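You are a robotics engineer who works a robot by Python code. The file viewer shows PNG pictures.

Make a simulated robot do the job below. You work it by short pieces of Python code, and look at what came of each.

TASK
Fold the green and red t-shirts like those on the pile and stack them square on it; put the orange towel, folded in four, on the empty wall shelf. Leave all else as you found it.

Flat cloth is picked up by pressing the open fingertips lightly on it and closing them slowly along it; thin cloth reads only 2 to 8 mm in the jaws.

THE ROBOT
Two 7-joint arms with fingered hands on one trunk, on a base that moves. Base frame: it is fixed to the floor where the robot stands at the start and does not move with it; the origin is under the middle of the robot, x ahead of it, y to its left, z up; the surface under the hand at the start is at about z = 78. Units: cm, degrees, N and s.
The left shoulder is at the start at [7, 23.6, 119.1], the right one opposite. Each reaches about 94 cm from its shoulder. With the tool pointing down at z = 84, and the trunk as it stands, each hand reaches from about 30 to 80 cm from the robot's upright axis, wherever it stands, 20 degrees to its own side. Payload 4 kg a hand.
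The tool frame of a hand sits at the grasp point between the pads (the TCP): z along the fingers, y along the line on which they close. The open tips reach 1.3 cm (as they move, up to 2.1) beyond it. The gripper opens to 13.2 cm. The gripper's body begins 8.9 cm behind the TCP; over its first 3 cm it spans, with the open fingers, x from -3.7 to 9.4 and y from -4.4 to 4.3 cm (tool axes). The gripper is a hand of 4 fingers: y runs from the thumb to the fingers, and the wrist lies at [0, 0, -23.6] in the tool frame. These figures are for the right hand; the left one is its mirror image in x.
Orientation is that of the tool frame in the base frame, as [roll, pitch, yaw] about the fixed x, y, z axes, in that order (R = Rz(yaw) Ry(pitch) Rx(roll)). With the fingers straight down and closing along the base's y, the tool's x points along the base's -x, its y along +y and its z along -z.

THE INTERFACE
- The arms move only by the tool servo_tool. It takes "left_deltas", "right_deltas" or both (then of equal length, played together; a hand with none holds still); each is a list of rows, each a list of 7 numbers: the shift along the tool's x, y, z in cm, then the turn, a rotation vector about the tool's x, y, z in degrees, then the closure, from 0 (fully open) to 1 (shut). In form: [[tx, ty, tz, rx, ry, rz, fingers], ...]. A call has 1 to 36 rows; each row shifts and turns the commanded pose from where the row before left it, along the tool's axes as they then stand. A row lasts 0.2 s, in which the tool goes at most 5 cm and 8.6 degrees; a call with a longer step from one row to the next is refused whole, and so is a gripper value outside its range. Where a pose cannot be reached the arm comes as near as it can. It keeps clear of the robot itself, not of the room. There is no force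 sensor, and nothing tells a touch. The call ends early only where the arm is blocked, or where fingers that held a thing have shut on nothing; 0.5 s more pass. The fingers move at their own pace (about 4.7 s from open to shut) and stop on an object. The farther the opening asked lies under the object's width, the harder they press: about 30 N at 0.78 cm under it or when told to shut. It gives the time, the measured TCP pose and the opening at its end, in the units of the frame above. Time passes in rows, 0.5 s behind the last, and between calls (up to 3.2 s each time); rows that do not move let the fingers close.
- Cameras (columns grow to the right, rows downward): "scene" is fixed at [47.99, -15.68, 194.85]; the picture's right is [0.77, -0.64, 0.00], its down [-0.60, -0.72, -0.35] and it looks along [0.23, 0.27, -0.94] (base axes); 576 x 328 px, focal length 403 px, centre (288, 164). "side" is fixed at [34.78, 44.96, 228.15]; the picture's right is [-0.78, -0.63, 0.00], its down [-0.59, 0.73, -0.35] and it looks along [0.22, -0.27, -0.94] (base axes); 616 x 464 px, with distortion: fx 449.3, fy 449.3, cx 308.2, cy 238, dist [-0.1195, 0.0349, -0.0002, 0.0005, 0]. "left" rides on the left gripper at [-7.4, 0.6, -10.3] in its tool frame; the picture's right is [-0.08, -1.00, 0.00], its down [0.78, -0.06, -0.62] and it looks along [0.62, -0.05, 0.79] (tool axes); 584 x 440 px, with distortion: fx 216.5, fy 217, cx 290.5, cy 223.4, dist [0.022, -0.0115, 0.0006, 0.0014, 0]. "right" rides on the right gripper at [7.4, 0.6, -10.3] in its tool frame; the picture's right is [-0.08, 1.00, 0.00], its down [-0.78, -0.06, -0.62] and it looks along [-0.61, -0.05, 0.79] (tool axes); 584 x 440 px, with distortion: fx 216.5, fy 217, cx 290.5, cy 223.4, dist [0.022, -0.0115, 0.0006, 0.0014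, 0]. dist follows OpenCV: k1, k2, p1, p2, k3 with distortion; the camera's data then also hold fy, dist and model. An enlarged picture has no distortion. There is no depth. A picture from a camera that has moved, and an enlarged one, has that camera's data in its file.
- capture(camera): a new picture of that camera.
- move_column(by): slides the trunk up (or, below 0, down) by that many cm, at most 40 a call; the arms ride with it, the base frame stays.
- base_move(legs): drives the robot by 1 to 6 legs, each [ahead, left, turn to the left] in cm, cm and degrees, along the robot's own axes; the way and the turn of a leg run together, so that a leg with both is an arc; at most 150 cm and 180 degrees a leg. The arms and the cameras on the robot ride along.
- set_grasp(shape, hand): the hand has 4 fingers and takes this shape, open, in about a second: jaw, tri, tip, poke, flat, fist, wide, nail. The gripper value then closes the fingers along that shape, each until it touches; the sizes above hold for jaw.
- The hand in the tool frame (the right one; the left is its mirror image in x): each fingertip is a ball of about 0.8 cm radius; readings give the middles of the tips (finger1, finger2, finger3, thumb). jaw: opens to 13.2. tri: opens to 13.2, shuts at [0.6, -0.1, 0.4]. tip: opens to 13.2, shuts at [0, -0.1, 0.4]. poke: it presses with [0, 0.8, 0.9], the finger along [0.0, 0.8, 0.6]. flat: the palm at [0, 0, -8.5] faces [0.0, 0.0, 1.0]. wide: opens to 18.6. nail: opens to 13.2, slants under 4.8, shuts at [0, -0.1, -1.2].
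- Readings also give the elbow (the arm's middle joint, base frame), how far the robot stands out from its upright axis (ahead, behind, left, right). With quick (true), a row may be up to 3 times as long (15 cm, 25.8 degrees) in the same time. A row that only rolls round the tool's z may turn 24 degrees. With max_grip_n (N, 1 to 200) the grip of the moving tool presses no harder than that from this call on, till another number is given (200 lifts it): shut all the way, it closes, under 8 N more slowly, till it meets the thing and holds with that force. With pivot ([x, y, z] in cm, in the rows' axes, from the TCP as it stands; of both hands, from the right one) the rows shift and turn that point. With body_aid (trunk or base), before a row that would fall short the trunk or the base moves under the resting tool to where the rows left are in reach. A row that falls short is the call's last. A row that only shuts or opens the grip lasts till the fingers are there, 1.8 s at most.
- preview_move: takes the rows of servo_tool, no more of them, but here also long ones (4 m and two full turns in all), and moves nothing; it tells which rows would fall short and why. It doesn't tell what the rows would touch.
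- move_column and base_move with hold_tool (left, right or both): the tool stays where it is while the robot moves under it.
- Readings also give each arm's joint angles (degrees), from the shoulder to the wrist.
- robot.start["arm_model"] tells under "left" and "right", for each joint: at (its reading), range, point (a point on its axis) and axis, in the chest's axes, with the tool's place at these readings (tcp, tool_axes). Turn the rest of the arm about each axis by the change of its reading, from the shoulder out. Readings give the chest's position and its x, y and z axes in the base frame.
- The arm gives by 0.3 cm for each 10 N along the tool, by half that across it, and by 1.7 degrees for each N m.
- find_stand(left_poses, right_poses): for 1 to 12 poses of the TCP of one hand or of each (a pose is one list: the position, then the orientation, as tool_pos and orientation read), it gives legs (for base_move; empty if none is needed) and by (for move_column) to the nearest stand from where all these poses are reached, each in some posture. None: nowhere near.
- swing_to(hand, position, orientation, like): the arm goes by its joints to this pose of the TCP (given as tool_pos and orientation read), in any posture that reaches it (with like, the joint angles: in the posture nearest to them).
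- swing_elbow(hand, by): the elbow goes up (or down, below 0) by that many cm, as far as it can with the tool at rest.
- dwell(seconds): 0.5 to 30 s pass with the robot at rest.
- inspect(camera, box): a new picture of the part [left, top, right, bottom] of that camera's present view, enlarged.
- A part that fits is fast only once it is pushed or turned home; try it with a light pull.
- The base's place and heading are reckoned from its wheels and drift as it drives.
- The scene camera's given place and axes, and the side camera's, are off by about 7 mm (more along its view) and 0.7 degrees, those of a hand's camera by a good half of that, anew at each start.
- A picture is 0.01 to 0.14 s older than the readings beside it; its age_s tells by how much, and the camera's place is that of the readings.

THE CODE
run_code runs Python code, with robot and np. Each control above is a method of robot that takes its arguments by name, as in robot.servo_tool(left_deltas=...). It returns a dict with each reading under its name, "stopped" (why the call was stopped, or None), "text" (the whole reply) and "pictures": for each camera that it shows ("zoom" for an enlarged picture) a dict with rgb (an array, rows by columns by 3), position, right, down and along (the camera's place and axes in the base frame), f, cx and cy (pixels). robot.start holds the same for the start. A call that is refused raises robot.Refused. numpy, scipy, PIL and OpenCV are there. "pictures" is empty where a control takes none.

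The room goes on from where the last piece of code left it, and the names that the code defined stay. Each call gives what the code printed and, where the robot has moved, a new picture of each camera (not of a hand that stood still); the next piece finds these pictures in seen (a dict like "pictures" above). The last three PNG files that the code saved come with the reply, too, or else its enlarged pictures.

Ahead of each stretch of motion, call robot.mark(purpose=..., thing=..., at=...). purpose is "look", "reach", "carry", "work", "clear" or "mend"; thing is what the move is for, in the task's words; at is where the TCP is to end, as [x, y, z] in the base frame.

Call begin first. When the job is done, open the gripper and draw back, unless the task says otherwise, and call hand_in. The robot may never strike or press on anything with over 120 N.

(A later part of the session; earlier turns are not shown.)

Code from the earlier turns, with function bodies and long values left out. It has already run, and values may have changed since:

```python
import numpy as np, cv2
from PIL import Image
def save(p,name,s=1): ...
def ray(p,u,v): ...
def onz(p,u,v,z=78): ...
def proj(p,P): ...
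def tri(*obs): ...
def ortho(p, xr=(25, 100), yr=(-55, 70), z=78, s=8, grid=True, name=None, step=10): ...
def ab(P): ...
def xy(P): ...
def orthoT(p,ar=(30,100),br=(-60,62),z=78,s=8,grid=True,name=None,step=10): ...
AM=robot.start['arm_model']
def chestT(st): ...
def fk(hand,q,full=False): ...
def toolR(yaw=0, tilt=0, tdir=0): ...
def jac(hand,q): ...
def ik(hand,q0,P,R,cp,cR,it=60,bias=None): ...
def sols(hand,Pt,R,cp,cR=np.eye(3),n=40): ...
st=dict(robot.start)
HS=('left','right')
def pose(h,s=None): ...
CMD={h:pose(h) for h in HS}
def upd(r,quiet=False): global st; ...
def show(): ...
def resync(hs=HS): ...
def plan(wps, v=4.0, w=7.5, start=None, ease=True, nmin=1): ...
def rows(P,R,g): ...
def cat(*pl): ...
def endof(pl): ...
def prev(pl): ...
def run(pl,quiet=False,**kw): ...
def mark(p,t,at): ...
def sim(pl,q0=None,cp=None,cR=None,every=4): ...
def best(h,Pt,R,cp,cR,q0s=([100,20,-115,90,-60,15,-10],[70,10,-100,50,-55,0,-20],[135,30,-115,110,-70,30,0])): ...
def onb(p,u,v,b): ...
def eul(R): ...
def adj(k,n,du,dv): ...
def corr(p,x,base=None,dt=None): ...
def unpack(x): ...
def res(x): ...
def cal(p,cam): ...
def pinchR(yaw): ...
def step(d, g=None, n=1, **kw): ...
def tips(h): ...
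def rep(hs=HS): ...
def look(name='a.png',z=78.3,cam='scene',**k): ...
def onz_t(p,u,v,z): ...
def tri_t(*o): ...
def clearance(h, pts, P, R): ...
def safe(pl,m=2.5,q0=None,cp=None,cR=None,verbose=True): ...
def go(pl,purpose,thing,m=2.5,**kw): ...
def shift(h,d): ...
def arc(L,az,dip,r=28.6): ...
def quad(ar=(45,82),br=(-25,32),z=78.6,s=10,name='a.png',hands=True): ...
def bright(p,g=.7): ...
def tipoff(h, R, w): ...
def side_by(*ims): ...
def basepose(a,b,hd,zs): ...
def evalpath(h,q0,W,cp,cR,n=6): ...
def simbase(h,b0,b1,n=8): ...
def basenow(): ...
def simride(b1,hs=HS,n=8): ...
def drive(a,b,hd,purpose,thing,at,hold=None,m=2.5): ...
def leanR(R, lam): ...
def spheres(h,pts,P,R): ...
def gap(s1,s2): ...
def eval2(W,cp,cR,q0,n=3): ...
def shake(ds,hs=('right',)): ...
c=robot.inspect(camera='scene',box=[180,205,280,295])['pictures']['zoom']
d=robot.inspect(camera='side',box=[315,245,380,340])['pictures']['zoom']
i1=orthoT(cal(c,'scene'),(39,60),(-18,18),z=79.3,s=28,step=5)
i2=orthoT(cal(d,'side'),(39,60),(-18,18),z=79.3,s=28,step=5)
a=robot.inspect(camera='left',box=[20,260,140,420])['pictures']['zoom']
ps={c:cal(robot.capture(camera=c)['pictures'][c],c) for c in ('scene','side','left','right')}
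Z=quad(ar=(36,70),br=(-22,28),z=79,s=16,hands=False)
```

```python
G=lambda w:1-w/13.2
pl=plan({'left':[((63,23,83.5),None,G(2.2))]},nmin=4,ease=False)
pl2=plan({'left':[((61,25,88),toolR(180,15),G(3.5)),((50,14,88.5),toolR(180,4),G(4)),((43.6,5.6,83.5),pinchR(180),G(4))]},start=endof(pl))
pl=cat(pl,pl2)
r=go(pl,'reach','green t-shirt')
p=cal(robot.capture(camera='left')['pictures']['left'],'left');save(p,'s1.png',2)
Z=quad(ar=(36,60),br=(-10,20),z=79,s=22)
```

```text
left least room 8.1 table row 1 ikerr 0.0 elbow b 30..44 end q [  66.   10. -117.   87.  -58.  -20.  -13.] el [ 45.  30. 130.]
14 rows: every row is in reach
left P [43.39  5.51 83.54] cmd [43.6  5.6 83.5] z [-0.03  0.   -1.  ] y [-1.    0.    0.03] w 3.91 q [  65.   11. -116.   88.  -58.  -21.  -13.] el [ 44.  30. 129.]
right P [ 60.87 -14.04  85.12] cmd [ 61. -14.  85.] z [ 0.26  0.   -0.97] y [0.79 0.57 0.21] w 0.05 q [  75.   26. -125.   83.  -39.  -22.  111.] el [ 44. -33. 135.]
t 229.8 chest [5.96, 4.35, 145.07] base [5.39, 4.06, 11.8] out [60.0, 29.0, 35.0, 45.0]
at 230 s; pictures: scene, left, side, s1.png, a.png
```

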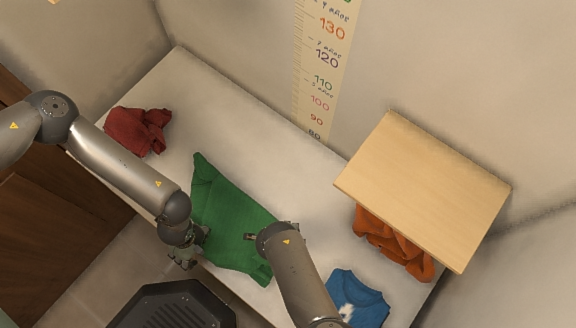

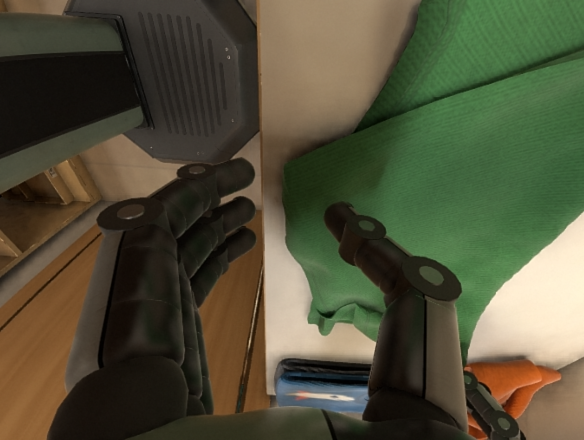

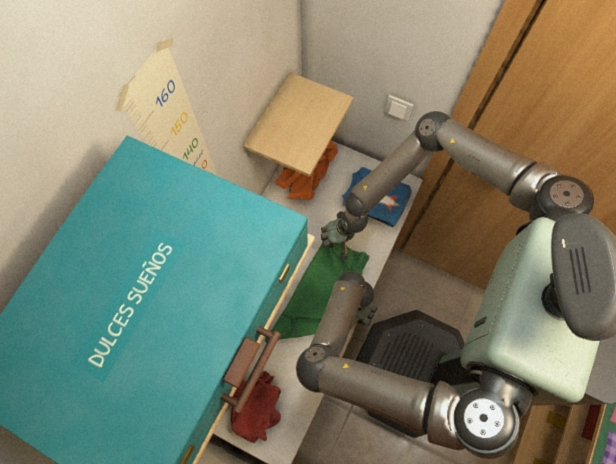

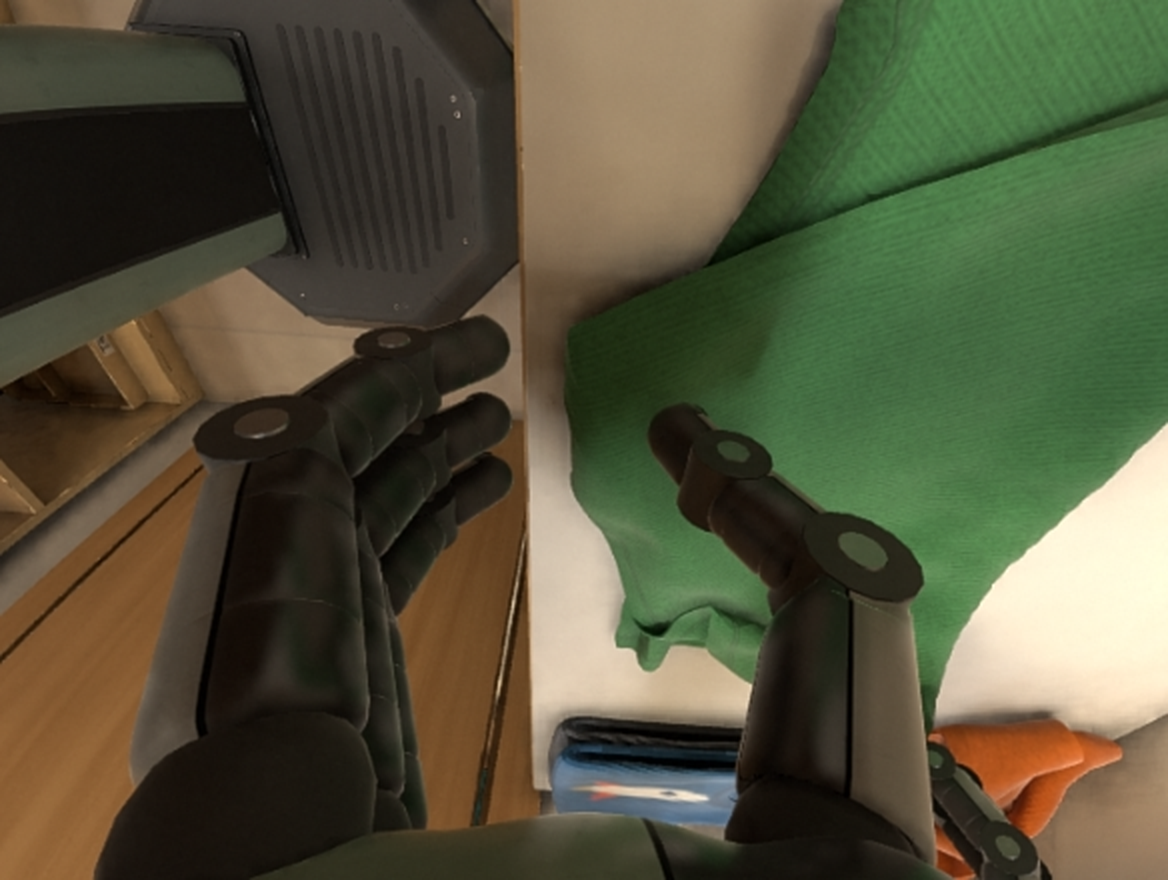

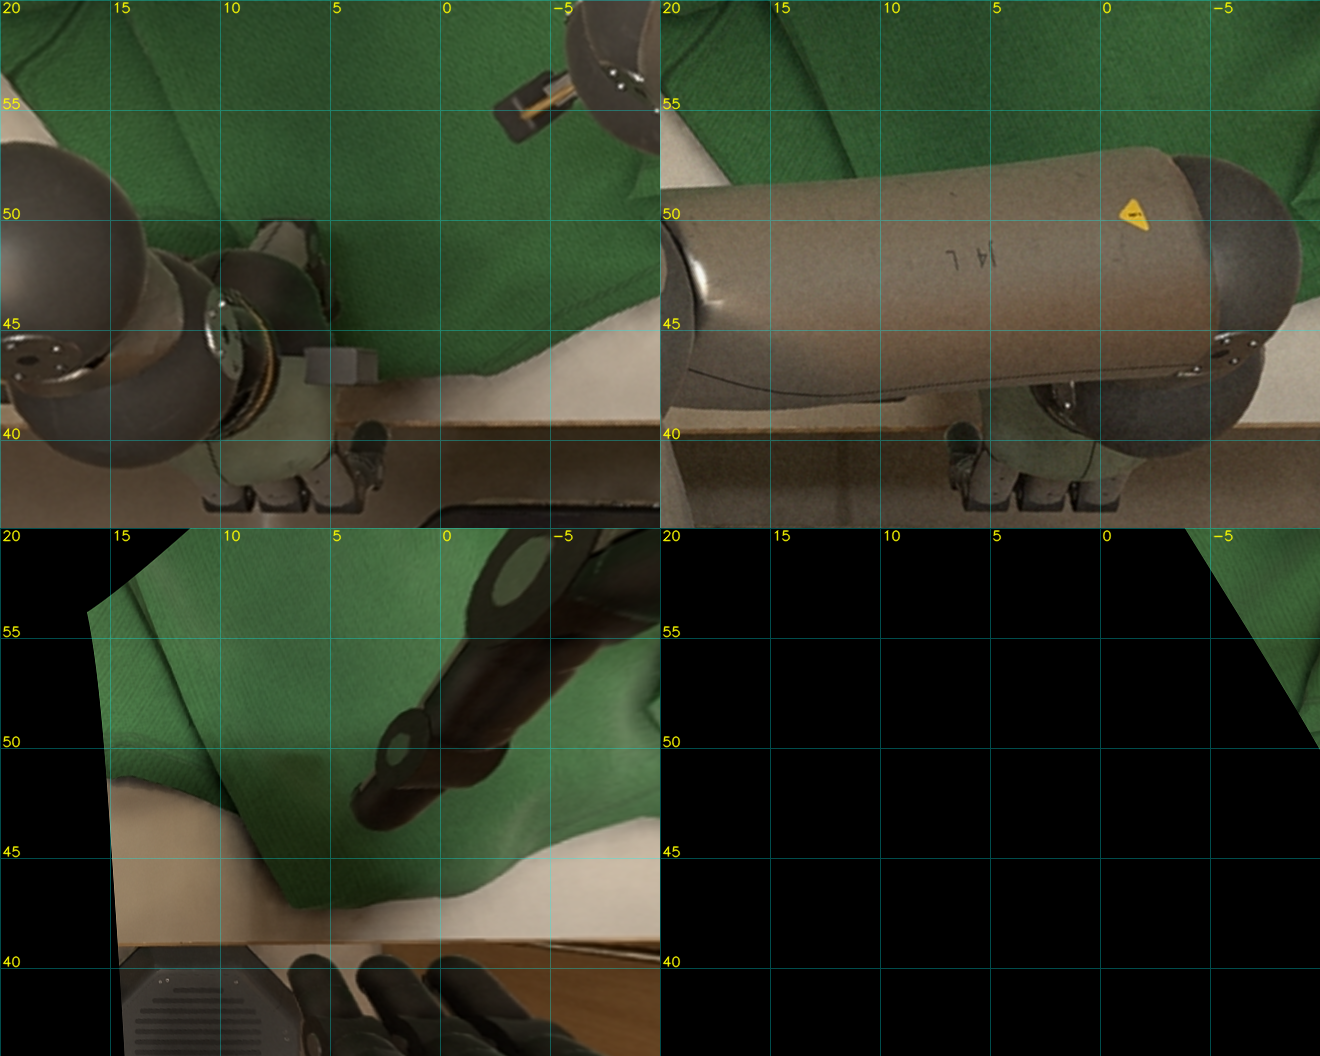

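```python
def pinch(hs,thing,n=7,N=12):
    # hs: {hand: shift of the TCP while closing}
    h=list(hs)[0];mark('reach',thing,CMD[h][0]+np.array(hs[h]))
    step(hs,g=1.0,n=n,max_grip_n=N);step({h:[0,0,0] for h in hs},n=2);rep(list(hs))
pl=plan({'left':[((43.75,6.0,81.2),None,G(2.7)),((43.75,6.0,79.4),None,G(2.7))]},v=1.2)
r=go(pl,'reach','green t-shirt',quiet=True);rep(['left'])
p0=cal(robot.capture(camera='left')['pictures']['left'],'left')
pinch({'left':[1.1,0,0]},'green t-shirt')
p1=cal(robot.capture(camera='left')['pictures']['left'],'left')
pl=plan({'left':[((45.5,7,87),toolR(180,0),None)]},v=2.5)
r=go(pl,'work','green t-shirt')
p2=cal(robot.capture(camera='left')['pictures']['left'],'left')
save(np.hstack([p['rgb'][60:340,140:440] for p in (p0,p1,p2)]),'s1.png',1.8)
```

```text
left least room 4.9 table row 5 ikerr 0.0 elbow b 29..30 end q [  62.    9. -119.   80.  -53.  -20.  -19.] el [ 43.  29. 127.]
5 rows: every row is in reach
left [43.69  5.9  79.67] cmd [43.75  6.   79.4 ] ori [178.4, -0.1, -78.2] w 2.78 tipz [0.61 0.58 0.51 0.33] chest 145.08
left [44.69  5.92 79.55] cmd [44.85  6.   79.4 ] ori [178.1, -0.1, -78.2] w 0.76 tipz [ 0.25  0.54  0.31 -0.01] chest 145.13
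left least room 5.8 table row 1 ikerr 0.0 elbow b 29..32 end q [  70.   14. -116.   93.  -60.  -21.  -12.] el [ 45.  32. 132.]
5 rows: every row is in reach
left P [45.37  6.85 87.12] cmd [45.5  7.  87. ] z [ 0.  0. -1.] y [-1.  0. -0.] w 0.35 q [  70.   14. -115.   94.  -61.  -22.  -10.] el [ 45.  32. 132.]
right P [ 60.85 -14.08  85.09] cmd [ 61. -14.  85.] z [ 0.26  0.   -0.97] y [0.79 0.57 0.21] w 0.05 q [  75.   26. -125.   83.  -39.  -22.  111.] el [ 44. -33. 135.]
t 235.7 chest [5.95, 4.33, 145.13] base [5.39, 4.05, 11.8] out [60.0, 29.0, 36.0, 45.0]
at 236 s; pictures: scene, left, side, s1.png
```

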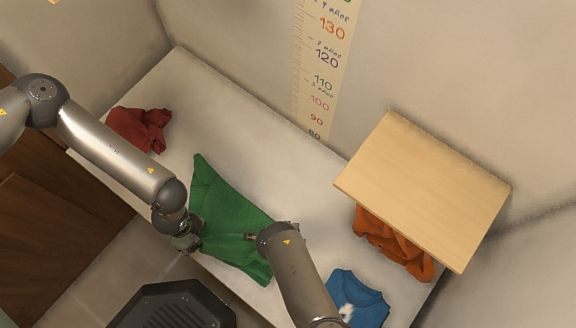

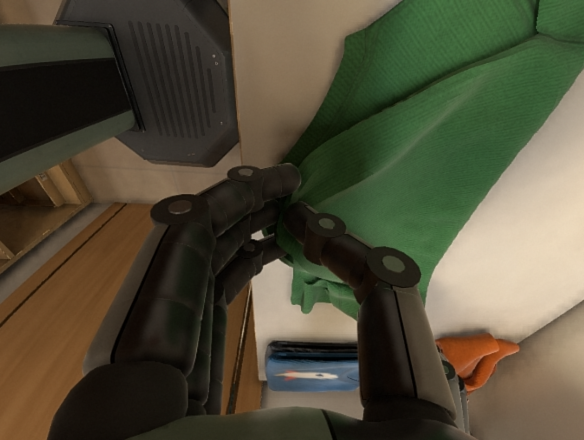

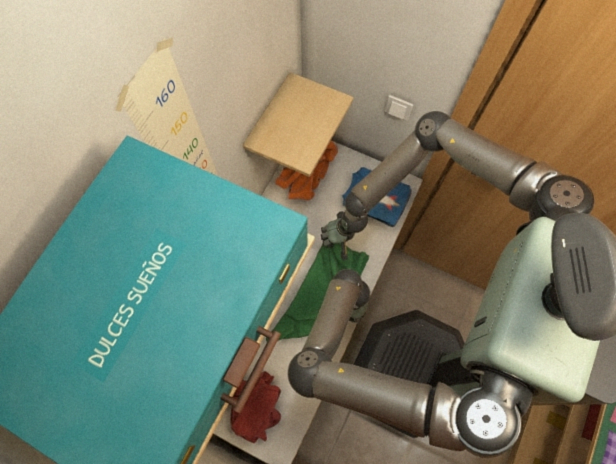

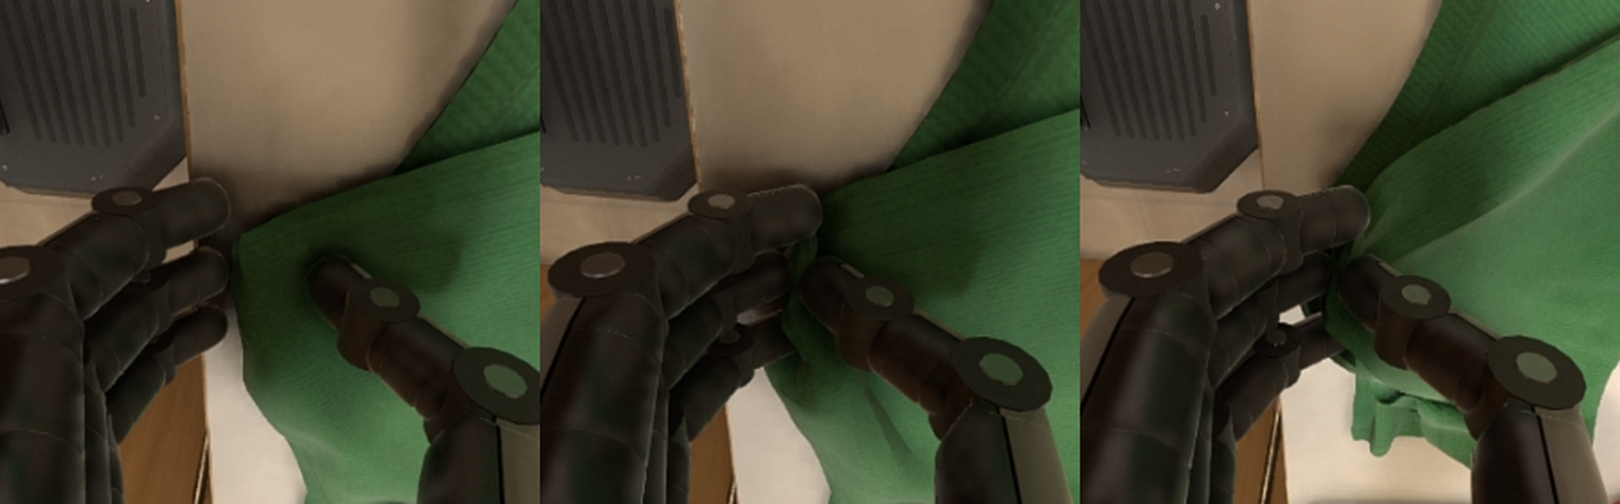

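```python
pl=plan({'left':[((47,11,96),toolR(180,10),None),((47,15.5,110),toolR(180,25),None)],
         'right':[((55,-12,96),toolR(28,18),None),((47,-9.5,110),toolR(22,25),None)]},v=3.5)
r=go(pl,'work','green t-shirt')
cp,cR=basepose(-5,3,0,145)
W={'left':[((36,15.5,110),toolR(180,25)),((36,16,126),toolR(180,40)),((35.5,16,82),toolR(180,10)),((60,16,81.5),toolR(180,20))],
   'right':[((36,-9.5,110),toolR(22,25)),((36,-10,126),toolR(22,40)),((35.5,-10,82),toolR(22,10)),((60,-10,81.5),toolR(22,20))]}
print(eval2(W,cp,cR,{h:st[h+'_joint angles'] for h in HS}))
```

```text
left least room 7.5 highshelf row 10 ikerr 0.0 elbow b 33..39 end q [  96.   27. -111.  140.  -84.  -34.   24.] el [ 46.  39. 147.]
right least room 11.3 wallshelf row 1 ikerr 1.2 elbow b -37..-34 end q [  91.   33. -105.  138.  -84.  -34.  172.] el [ 44. -37. 145.]
10 rows: every row is in reach
left P [ 46.9   15.48 110.16] cmd [ 47.   15.5 110. ] z [ 0.42  0.   -0.91] y [-0.91 -0.   -0.42] w 0.16 q [ 105.   22. -121.  140.  -74.  -32.   27.] el [ 46.  37. 152.]
right P [ 46.8   -9.54 110.1 ] cmd [ 47.   -9.5 110. ] z [ 0.42 -0.   -0.91] y [0.84 0.37 0.39] w 0.05 q [ -11.   -6.  -12.  141.  -37. -110.   19.] el [  9. -16. 111.]
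t 244.8 chest [5.71, 4.4, 145.16] base [5.39, 4.05, 11.8] out [47.0, 29.0, 42.0, 30.0]
((np.float64(6.517540966287276), 'table'), np.float64(7.121645449363049), np.float64(11.169203566602956), {'left': array([  67.27,    9.27, -124.16,   49.7 ,  -33.81,  -10.49,  -41.46]), 'right': array([ 23.55,  -1.67, -17.48,  54.34,   1.1 , -58.41,  -5.42])})
at 245 s; pictures: scene, right, left, side
```

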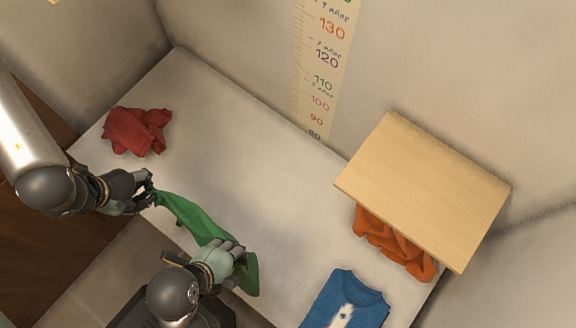

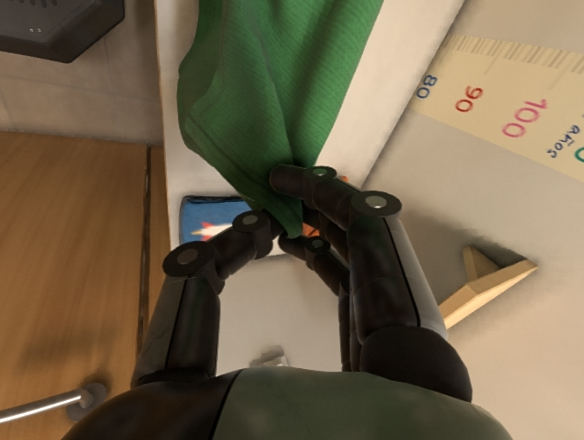

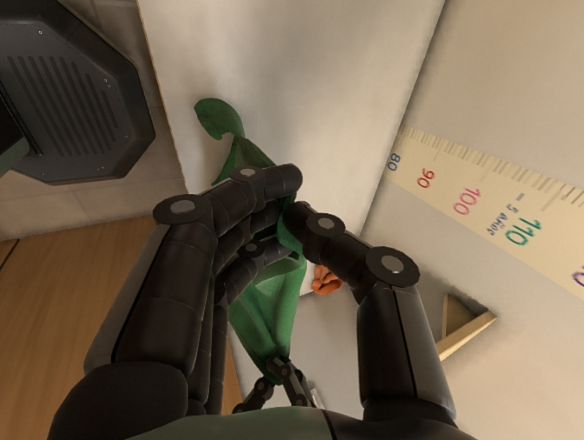

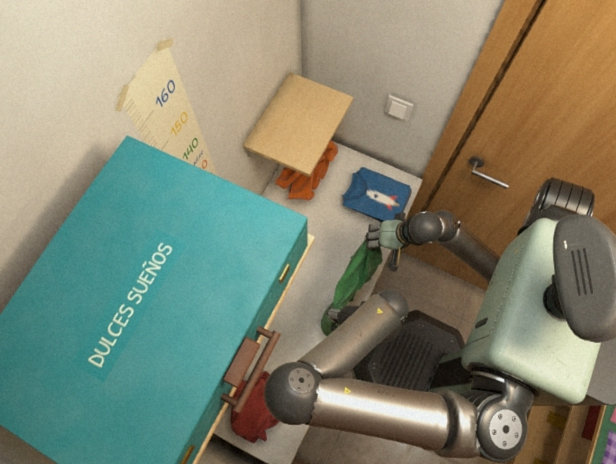

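```python
print(AM['right']['range'])
cp,cR=basepose(-5,3,0,145)
for t1,t2,t3 in ((40,10,20),(55,15,25),(65,20,30)):
    W=[((36,-9.5,110),toolR(22,25)),((36,-10,125),toolR(22,t1)),((35.5,-10,82),toolR(22,t2)),((60,-10,81.5),toolR(22,t3))]
    print(t1,evalpath('right',st['right_joint angles'],W,cp,cR))
    W=[((36,15.5,110),toolR(180,25)),((36,16,125),toolR(180,t1)),((35.5,16,82),toolR(180,t2)),((60,16,81.5),toolR(180,t3))]
    print(t1,evalpath('left',st['left_joint angles'],W,cp,cR))
p=cal(robot.inspect(camera='side',box=[290,190,440,360])['pictures']['zoom'],'side');save(p,'s1.png',1.5)
p=cal(robot.inspect(camera='scene',box=[120,160,300,310])['pictures']['zoom'],'scene');save(p,'s2.png',1.5)
```

```text
[[-66.0, 170.0], [-23.0, 147.0], [-147.0, 147.0], [2.0, 144.0], [-84.0, 84.0], [-115.0, 115.0], [-172.0, 172.0]]
40 ((np.float64(6.517540966287276), 'table'), np.float64(6.676237762584521), np.float64(0.0), array([ 37.08,  12.27, -49.8 ,  50.1 , -32.01, -47.76,  50.29]), array([ 24.47, -25.76, 118.8 ]), np.float64(-33.165546235565735), np.float64(-6.871603719202416))
40 ((np.float64(6.517540966287276), 'table'), np.float64(4.129131986055314), np.float64(0.0), array([  67.35,    9.23, -124.39,   49.75,  -33.73,  -10.41,  -41.26]), array([ 33.39,  29.38, 130.18]), np.float64(29.376023739207774), np.float64(40.678261631308416))
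55 ((np.float64(6.250462296293199), 'table'), np.float64(7.11730863132269), np.float64(0.0), array([ 44.59,  17.7 , -73.61,  54.54, -31.3 , -38.88,  71.71]), array([ 26.58, -28.41, 121.47]), np.float64(-40.128267105494075), np.float64(-6.755107094355695))
55 ((np.float64(6.250462296293213), 'table'), np.float64(6.351428333069656), np.float64(0.0), array([  73.96,    3.99, -146.72,   56.48,  -22.43,  -10.41,  -21.47]), array([ 34.74,  27.06, 133.05]), np.float64(15.48178570806348), np.float64(35.54484643532066))
65 ((np.float64(5.928203230275519), 'table'), np.float64(7.019893704946676), np.float64(0.0), array([  63.8 ,   14.84, -119.46,   58.74,  -25.34,  -26.6 ,  110.85]), array([ 32.13, -26.99, 128.57]), np.float64(-39.71180140320499), np.float64(-6.825545606279537))
65 ((np.float64(5.928203230275519), 'table'), np.float64(7.049810945773429), np.float64(0.0), array([  73.52,    5.  , -146.94,   59.72,  -19.84,  -18.2 ,  -21.56]), array([ 34.62,  27.68, 132.79]), np.float64(10.326688408391714), np.float64(35.628416529701774))
at 248 s; pictures: s1.png, s2.png
```

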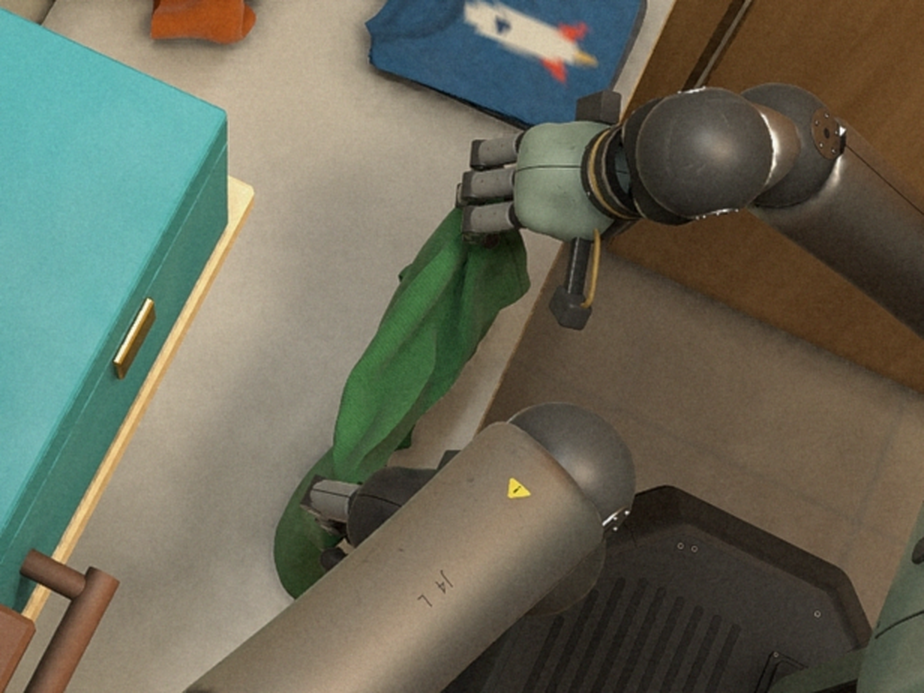

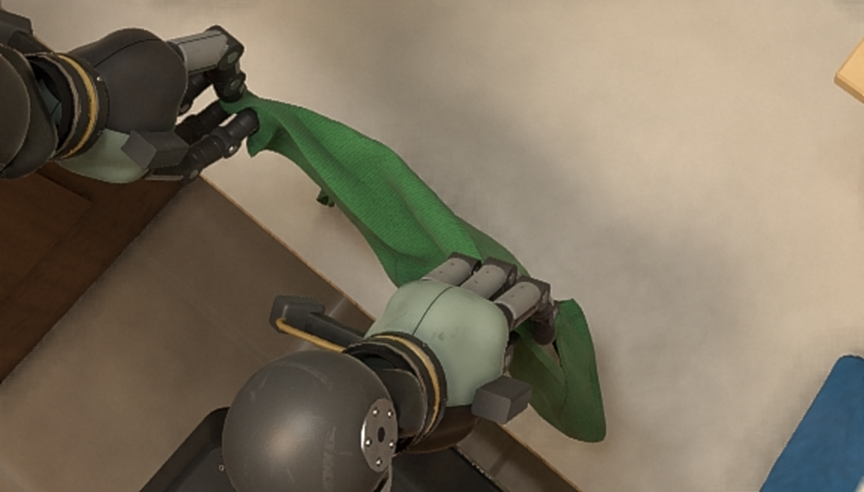

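```python
cp,cR=basepose(-11,3,0,145)
for t1 in (40,50):
    W=[((30,-9.5,110),toolR(22,25)),((36,-11,124),toolR(22,t1)),((35.5,-11,82),toolR(22,15)),((55,-11,81.5),toolR(22,25))]
    print(t1,evalpath('right',st['right_joint angles'],W,cp,cR))
    W=[((30,15.5,110),toolR(180,25)),((36,17,124),toolR(180,t1)),((35.5,17,82),toolR(180,15)),((55,17,81.5),toolR(180,25))]
    print(t1,evalpath('left',st['left_joint angles'],W,cp,cR))
drive(-11,3,0,'work','green t-shirt',(30,15.5,110))
show()
pl=plan({'left':[((36,16.5,123),toolR(180,42),None)],'right':[((36,-10.5,123),toolR(22,42),None)]},v=3.5)
r=go(pl,'work','green t-shirt')
```

```text
40 ((np.float64(6.250462296293199), 'table'), np.float64(1.3219241639230959), np.float64(0.0), array([ 22.66,   1.75, -21.35,  55.78,  -1.24, -53.15,   0.34]), array([ 12.19, -20.63, 114.11]), np.float64(-30.482468598325543), np.float64(-13.18315365838976))
40 ((np.float64(6.250462296293213), 'table'), np.float64(0.5326733561487114), np.float64(0.0), array([  67.06,   11.45, -125.48,   52.67,  -28.57,  -15.47,  -41.75]), array([ 27.16,  30.75, 130.04]), np.float64(30.748558803832385), np.float64(42.34401799108262))
50 ((np.float64(6.250462296293199), 'table'), np.float64(2.3056471875611186), np.float64(0.0), array([ 38.98,  16.1 , -59.81,  52.7 , -27.97, -42.53,  56.66]), array([ 18.78, -27.75, 119.53]), np.float64(-36.913650638781576), np.float64(-7.056557152032458))
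50 ((np.float64(6.250462296293213), 'table'), np.float64(2.341213654097039), np.float64(0.0), array([  69.11,    9.68, -131.62,   53.04,  -26.93,  -13.3 ,  -36.38]), array([ 27.66,  29.89, 130.88]), np.float64(29.885432585551758), np.float64(40.55188341068081))
left riding: room 3.0 handle tcp [ 29.5  15.4 110.4]
right riding: room 24.3 wallshelf tcp [ 29.5  -9.6 110.3]
base [-11.16   3.25  -0.6  145.15]
left P [ 29.34  15.71 110.13] cmd [ 29.34  15.71 110.13] z [ 0.42  0.   -0.91] y [-0.91 -0.   -0.42] w 0.16 q [ 105.   22. -121.  140.  -74.  -32.   27.] el [ 28.  37. 152.]
right P [ 29.29  -9.34 110.12] cmd [ 29.29  -9.34 110.12] z [ 0.42 -0.   -0.91] y [0.84 0.37 0.39] w 0.05 q [ -11.   -6.  -11.  141.  -37. -110.   19.] el [ -8. -16. 111.]
t 249.7 chest [-11.49, 0.94, 145.15] base [-11.59, 0.88, 11.3] out [46.0, 29.0, 42.0, 30.0]
left least room 17.0 handle row 1 ikerr 0.4 elbow b 37..39 end q [ 118.   27. -112.  144.  -84.  -29.   28.] el [ 25.  39. 159.]
right least room 30.1 rightwall row 1 ikerr 0.4 elbow b -16..-7 end q [   5.  -23.   -2.  144.  -53. -115.   16.] el [  1.  -7. 114.]
6 rows: left hand would fall short: row 4 (row 4: joint 4, 5 at its end (1 is at the shoulder); short by 1.0 cm and 1.0 degrees; the last pose is in reach with the trunk moved by -15.0 cm; with body_aid the robot looks for a place from which the rows are in reach) | right hand would fall short: row 4, 5 (row 4: joint 4, 5, 6 at its end (1 is at the shoulder); short by 1.0 cm and 1.0 degrees; the last pose is in reach with the trunk moved by -20.0 cm; with body_aid the robot looks for a place from which the rows are in reach)
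NOT RUN
at 250 s; pictures: scene, right, left, side
```

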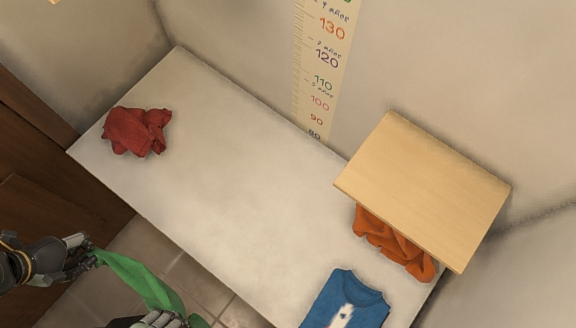

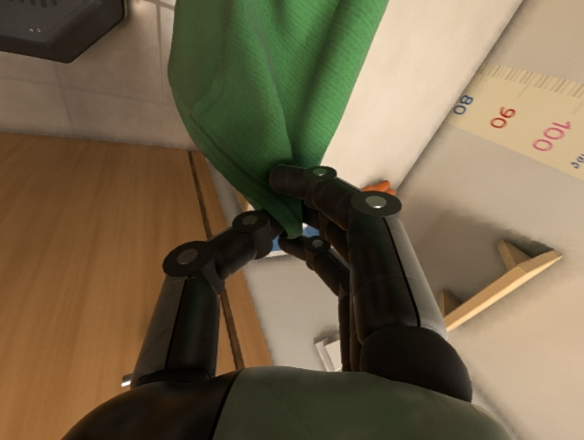

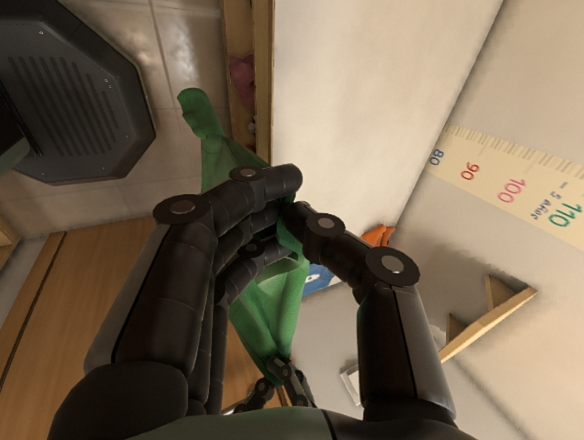

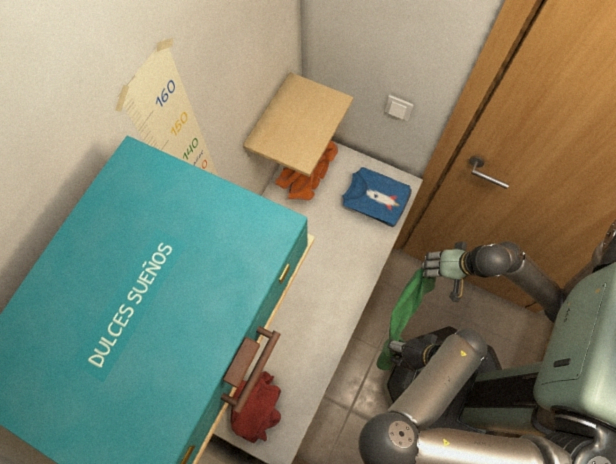

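```python
p=cal(robot.inspect(camera='side',box=[350,240,480,390])['pictures']['zoom'],'side');save(p,'s1.png',1.3)
p=cal(robot.inspect(camera='scene',box=[60,220,240,328])['pictures']['zoom'],'scene');save(p,'s2.png',1.3)
save(np.hstack([seen['left']['rgb'],seen['right']['rgb']]),'s3.png',1.4)
```

```text
at 253 s; pictures: s1.png, s2.png, s3.png
```

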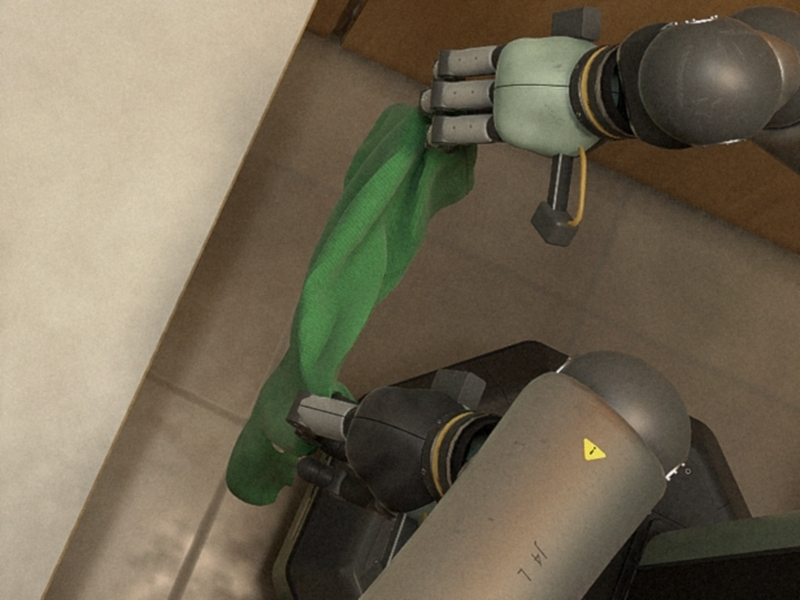

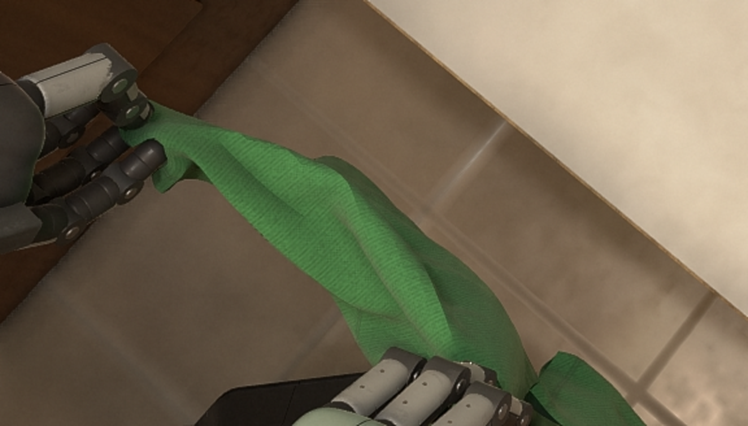

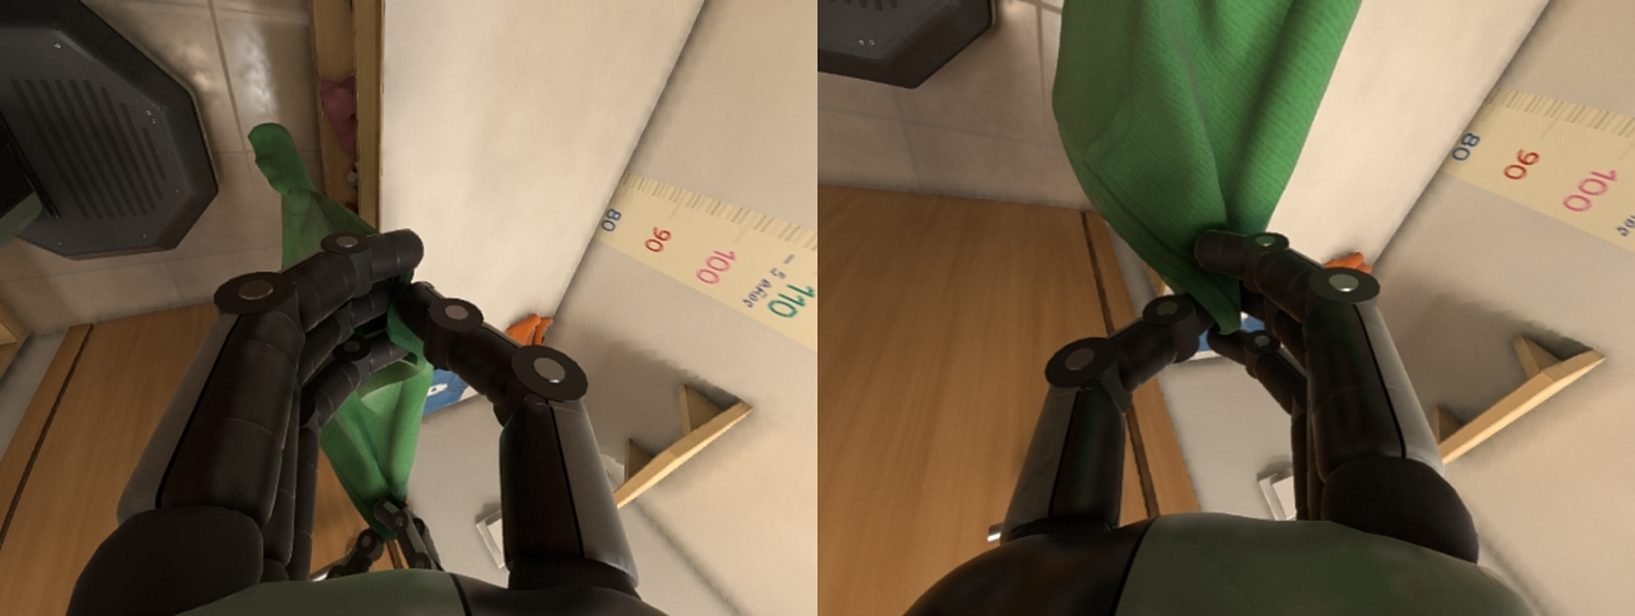

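```python
pl=plan({'left':[((32,17,98),toolR(180,22),None),((35,17.2,83),toolR(180,18),None)],'right':[((32,-10.8,98),toolR(18,22),None),((35,-11,83),toolR(12,18),None)]},v=3.5)
r=go(pl,'work','green t-shirt')
p=cal(robot.inspect(camera='side',box=[330,230,480,390])['pictures']['zoom'],'side');save(p,'s1.png',1.3)
p=cal(robot.inspect(camera='scene',box=[100,200,280,328])['pictures']['zoom'],'scene');save(p,'s2.png',1.3)
```

```text
left least room 10.5 table row 9 ikerr 0.0 elbow b 38..40 end q [  74.   22. -133.   94.  -34.  -35.  -23.] el [ 27.  38. 134.]
right least room 10.5 table row 9 ikerr 0.0 elbow b -32..-17 end q [  4.  22. -35.  95. -26. -68.  52.] el [  0. -32. 113.]
9 rows: every row is in reach
left P [35.04 17.21 82.95] cmd [35.  17.2 83. ] z [ 0.31  0.   -0.95] y [-0.95  0.   -0.31] w 0.16 q [  68.   27. -124.   95.  -37.  -39.  -30.] el [ 25.  40. 132.]
right P [ 35.08 -11.04  82.99] cmd [ 35. -11.  83.] z [ 0.3  -0.   -0.95] y [0.93 0.21 0.3 ] w 0.05 q [  2.  21. -33.  96. -23. -69.  47.] el [ -1. -31. 112.]
t 255.7 chest [-11.25, 0.99, 145.16] base [-11.57, 0.89, 11.3] out [50.0, 29.0, 45.0, 42.0]
at 256 s; pictures: scene, right, left, side, s1.png, s2.png
```

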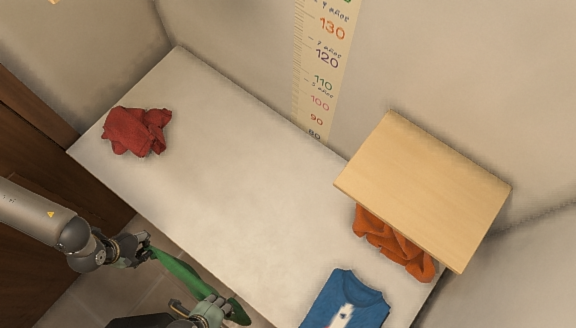

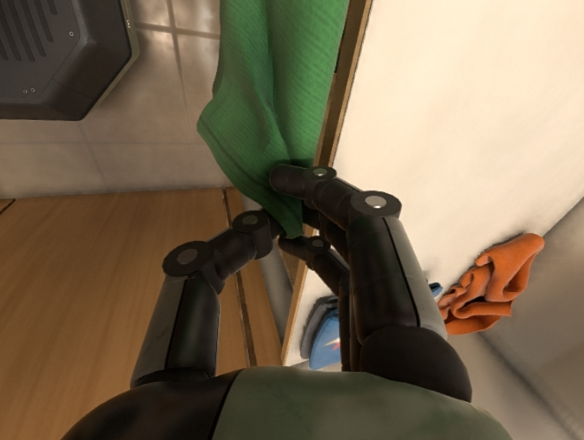

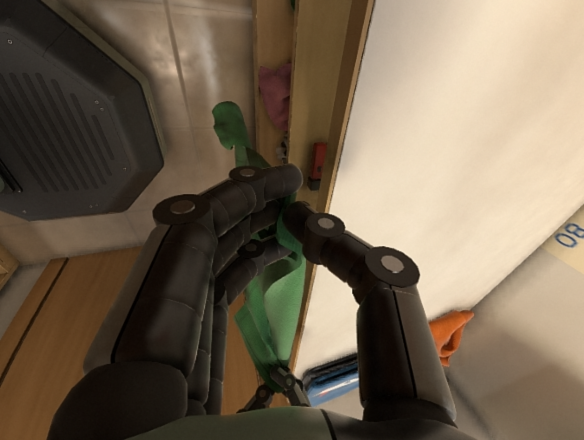

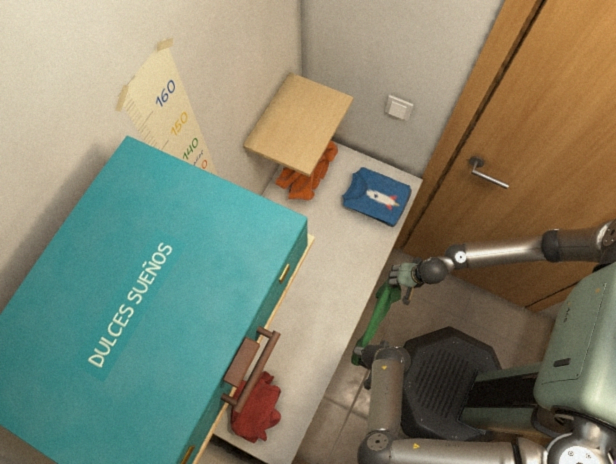

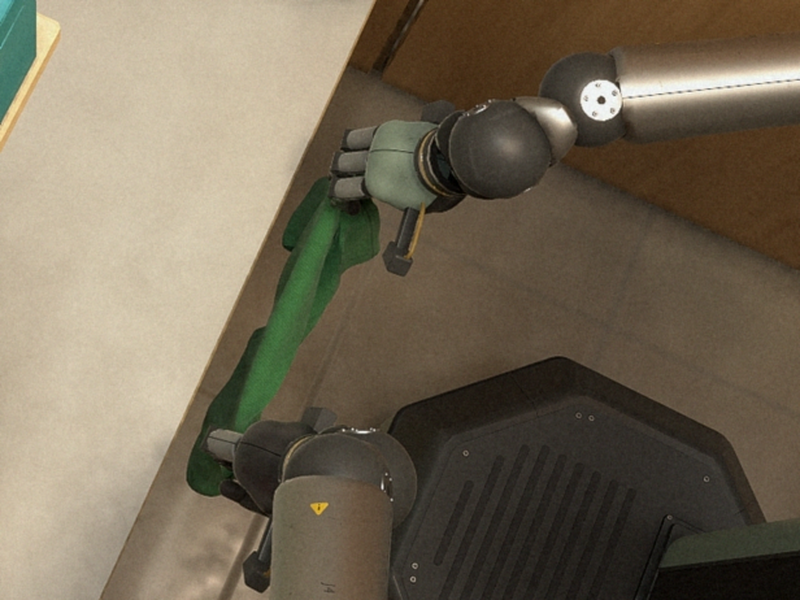

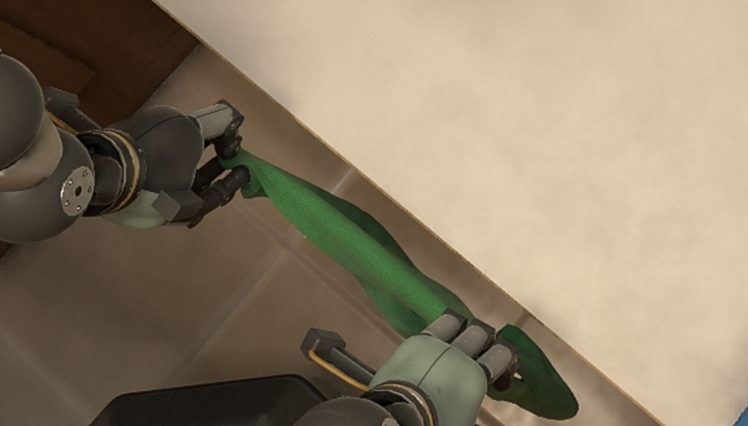

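```python
pl=plan({'left':[((41,17.0,81.6),toolR(180,20),None),((58,17.0,81.3),toolR(180,28),None)],'right':[((41,-10.8,81.6),toolR(12,20),None),((58,-10.8,81.3),toolR(12,28),None)]},v=2.5)
r=go(pl,'work','green t-shirt',quiet=True)
if r is not None and not r['stopped']:
    drive(7,3,0,'work','green t-shirt',(76,17,81.3));show()
    Z=quad(ar=(30,85),br=(-30,36),s=10,hands=False)
```

```text
left least room 5.9 table row 11 ikerr 0.0 elbow b 29..40 end q [  64.    8. -123.   43.  -26.  -14.  -46.] el [ 26.  29. 128.]
right least room 5.9 table row 11 ikerr 0.0 elbow b -31..-23 end q [ 34.   7. -40.  45. -13. -43.  37.] el [ 17. -23. 118.]
11 rows: every row is in reach
left riding: room 6.3 table tcp [76.1 17.  81.8]
right riding: room 6.3 table tcp [ 76.3 -10.8  81.7]
base [  6.71   2.9    0.3  145.15]
left P [76.07 17.36 81.2 ] cmd [76.07 17.36 81.2 ] z [ 0.47  0.01 -0.88] y [-0.88 -0.   -0.47] w 0.16 q [  64.    9. -121.   44.  -27.  -16.  -48.] el [ 44.  30. 128.]
right P [ 76.31 -10.42  81.21] cmd [ 76.31 -10.42  81.21] z [ 0.47  0.   -0.88] y [0.86 0.22 0.46] w 0.05 q [ 33.   8. -40.  46. -13. -44.  37.] el [ 35. -23. 117.]
t 262.5 chest [6.73, 4.57, 145.15] base [5.97, 4.22, 12.2] out [73.0, 29.0, 35.0, 34.0]
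at 263 s; pictures: scene, right, left, side, a.png
```

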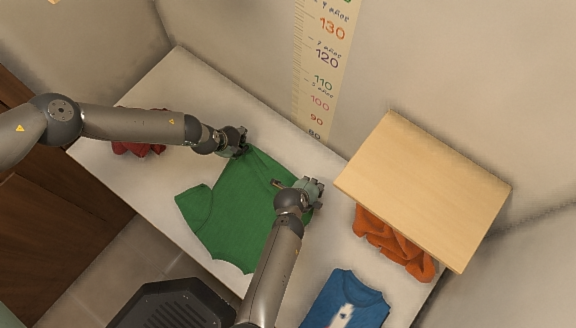

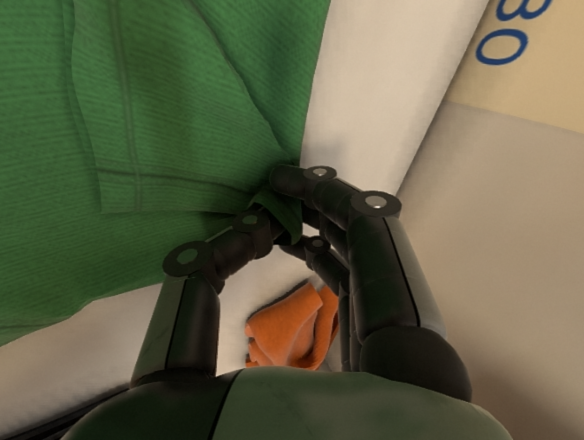

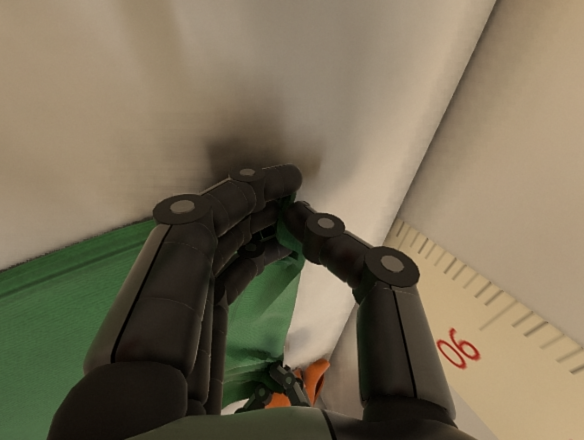

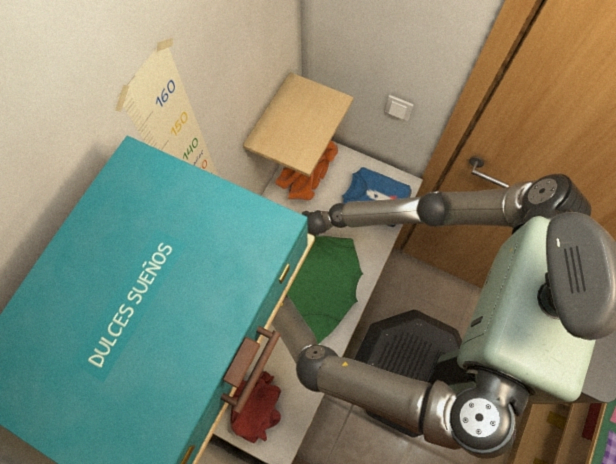

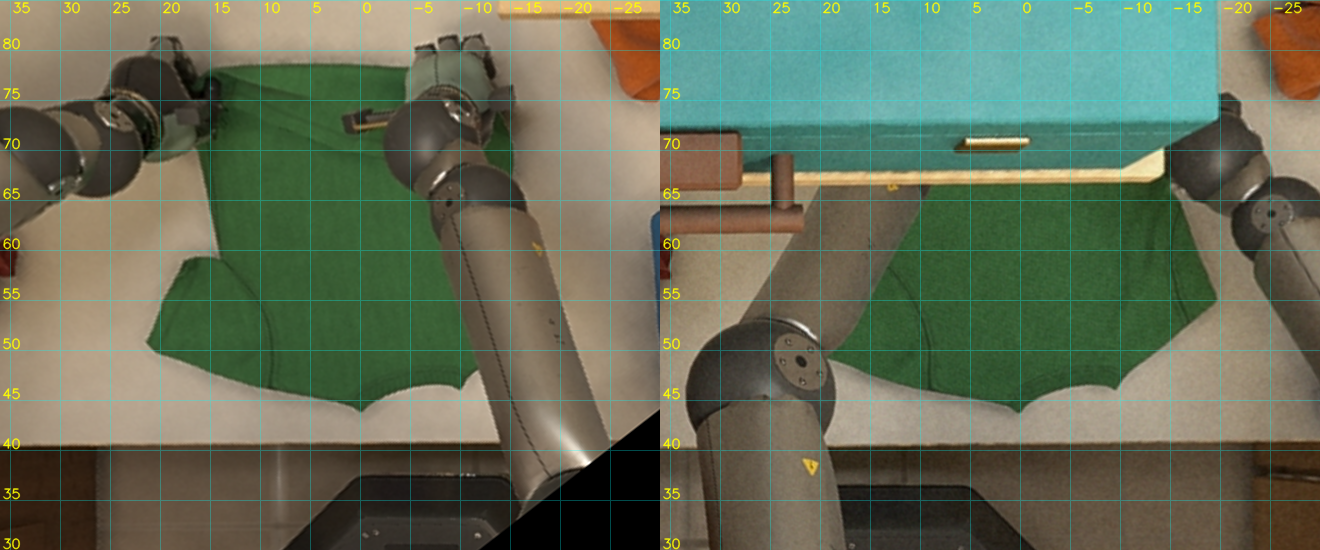

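```python
Z=quad(ar=(40,84),br=(-28,28),s=14,hands=True)
save(Z['right'],'s1.png',2);save(Z['side'],'s2.png',1.4)
```

```text
at 263 s; pictures: a.png, s1.png, s2.png
```

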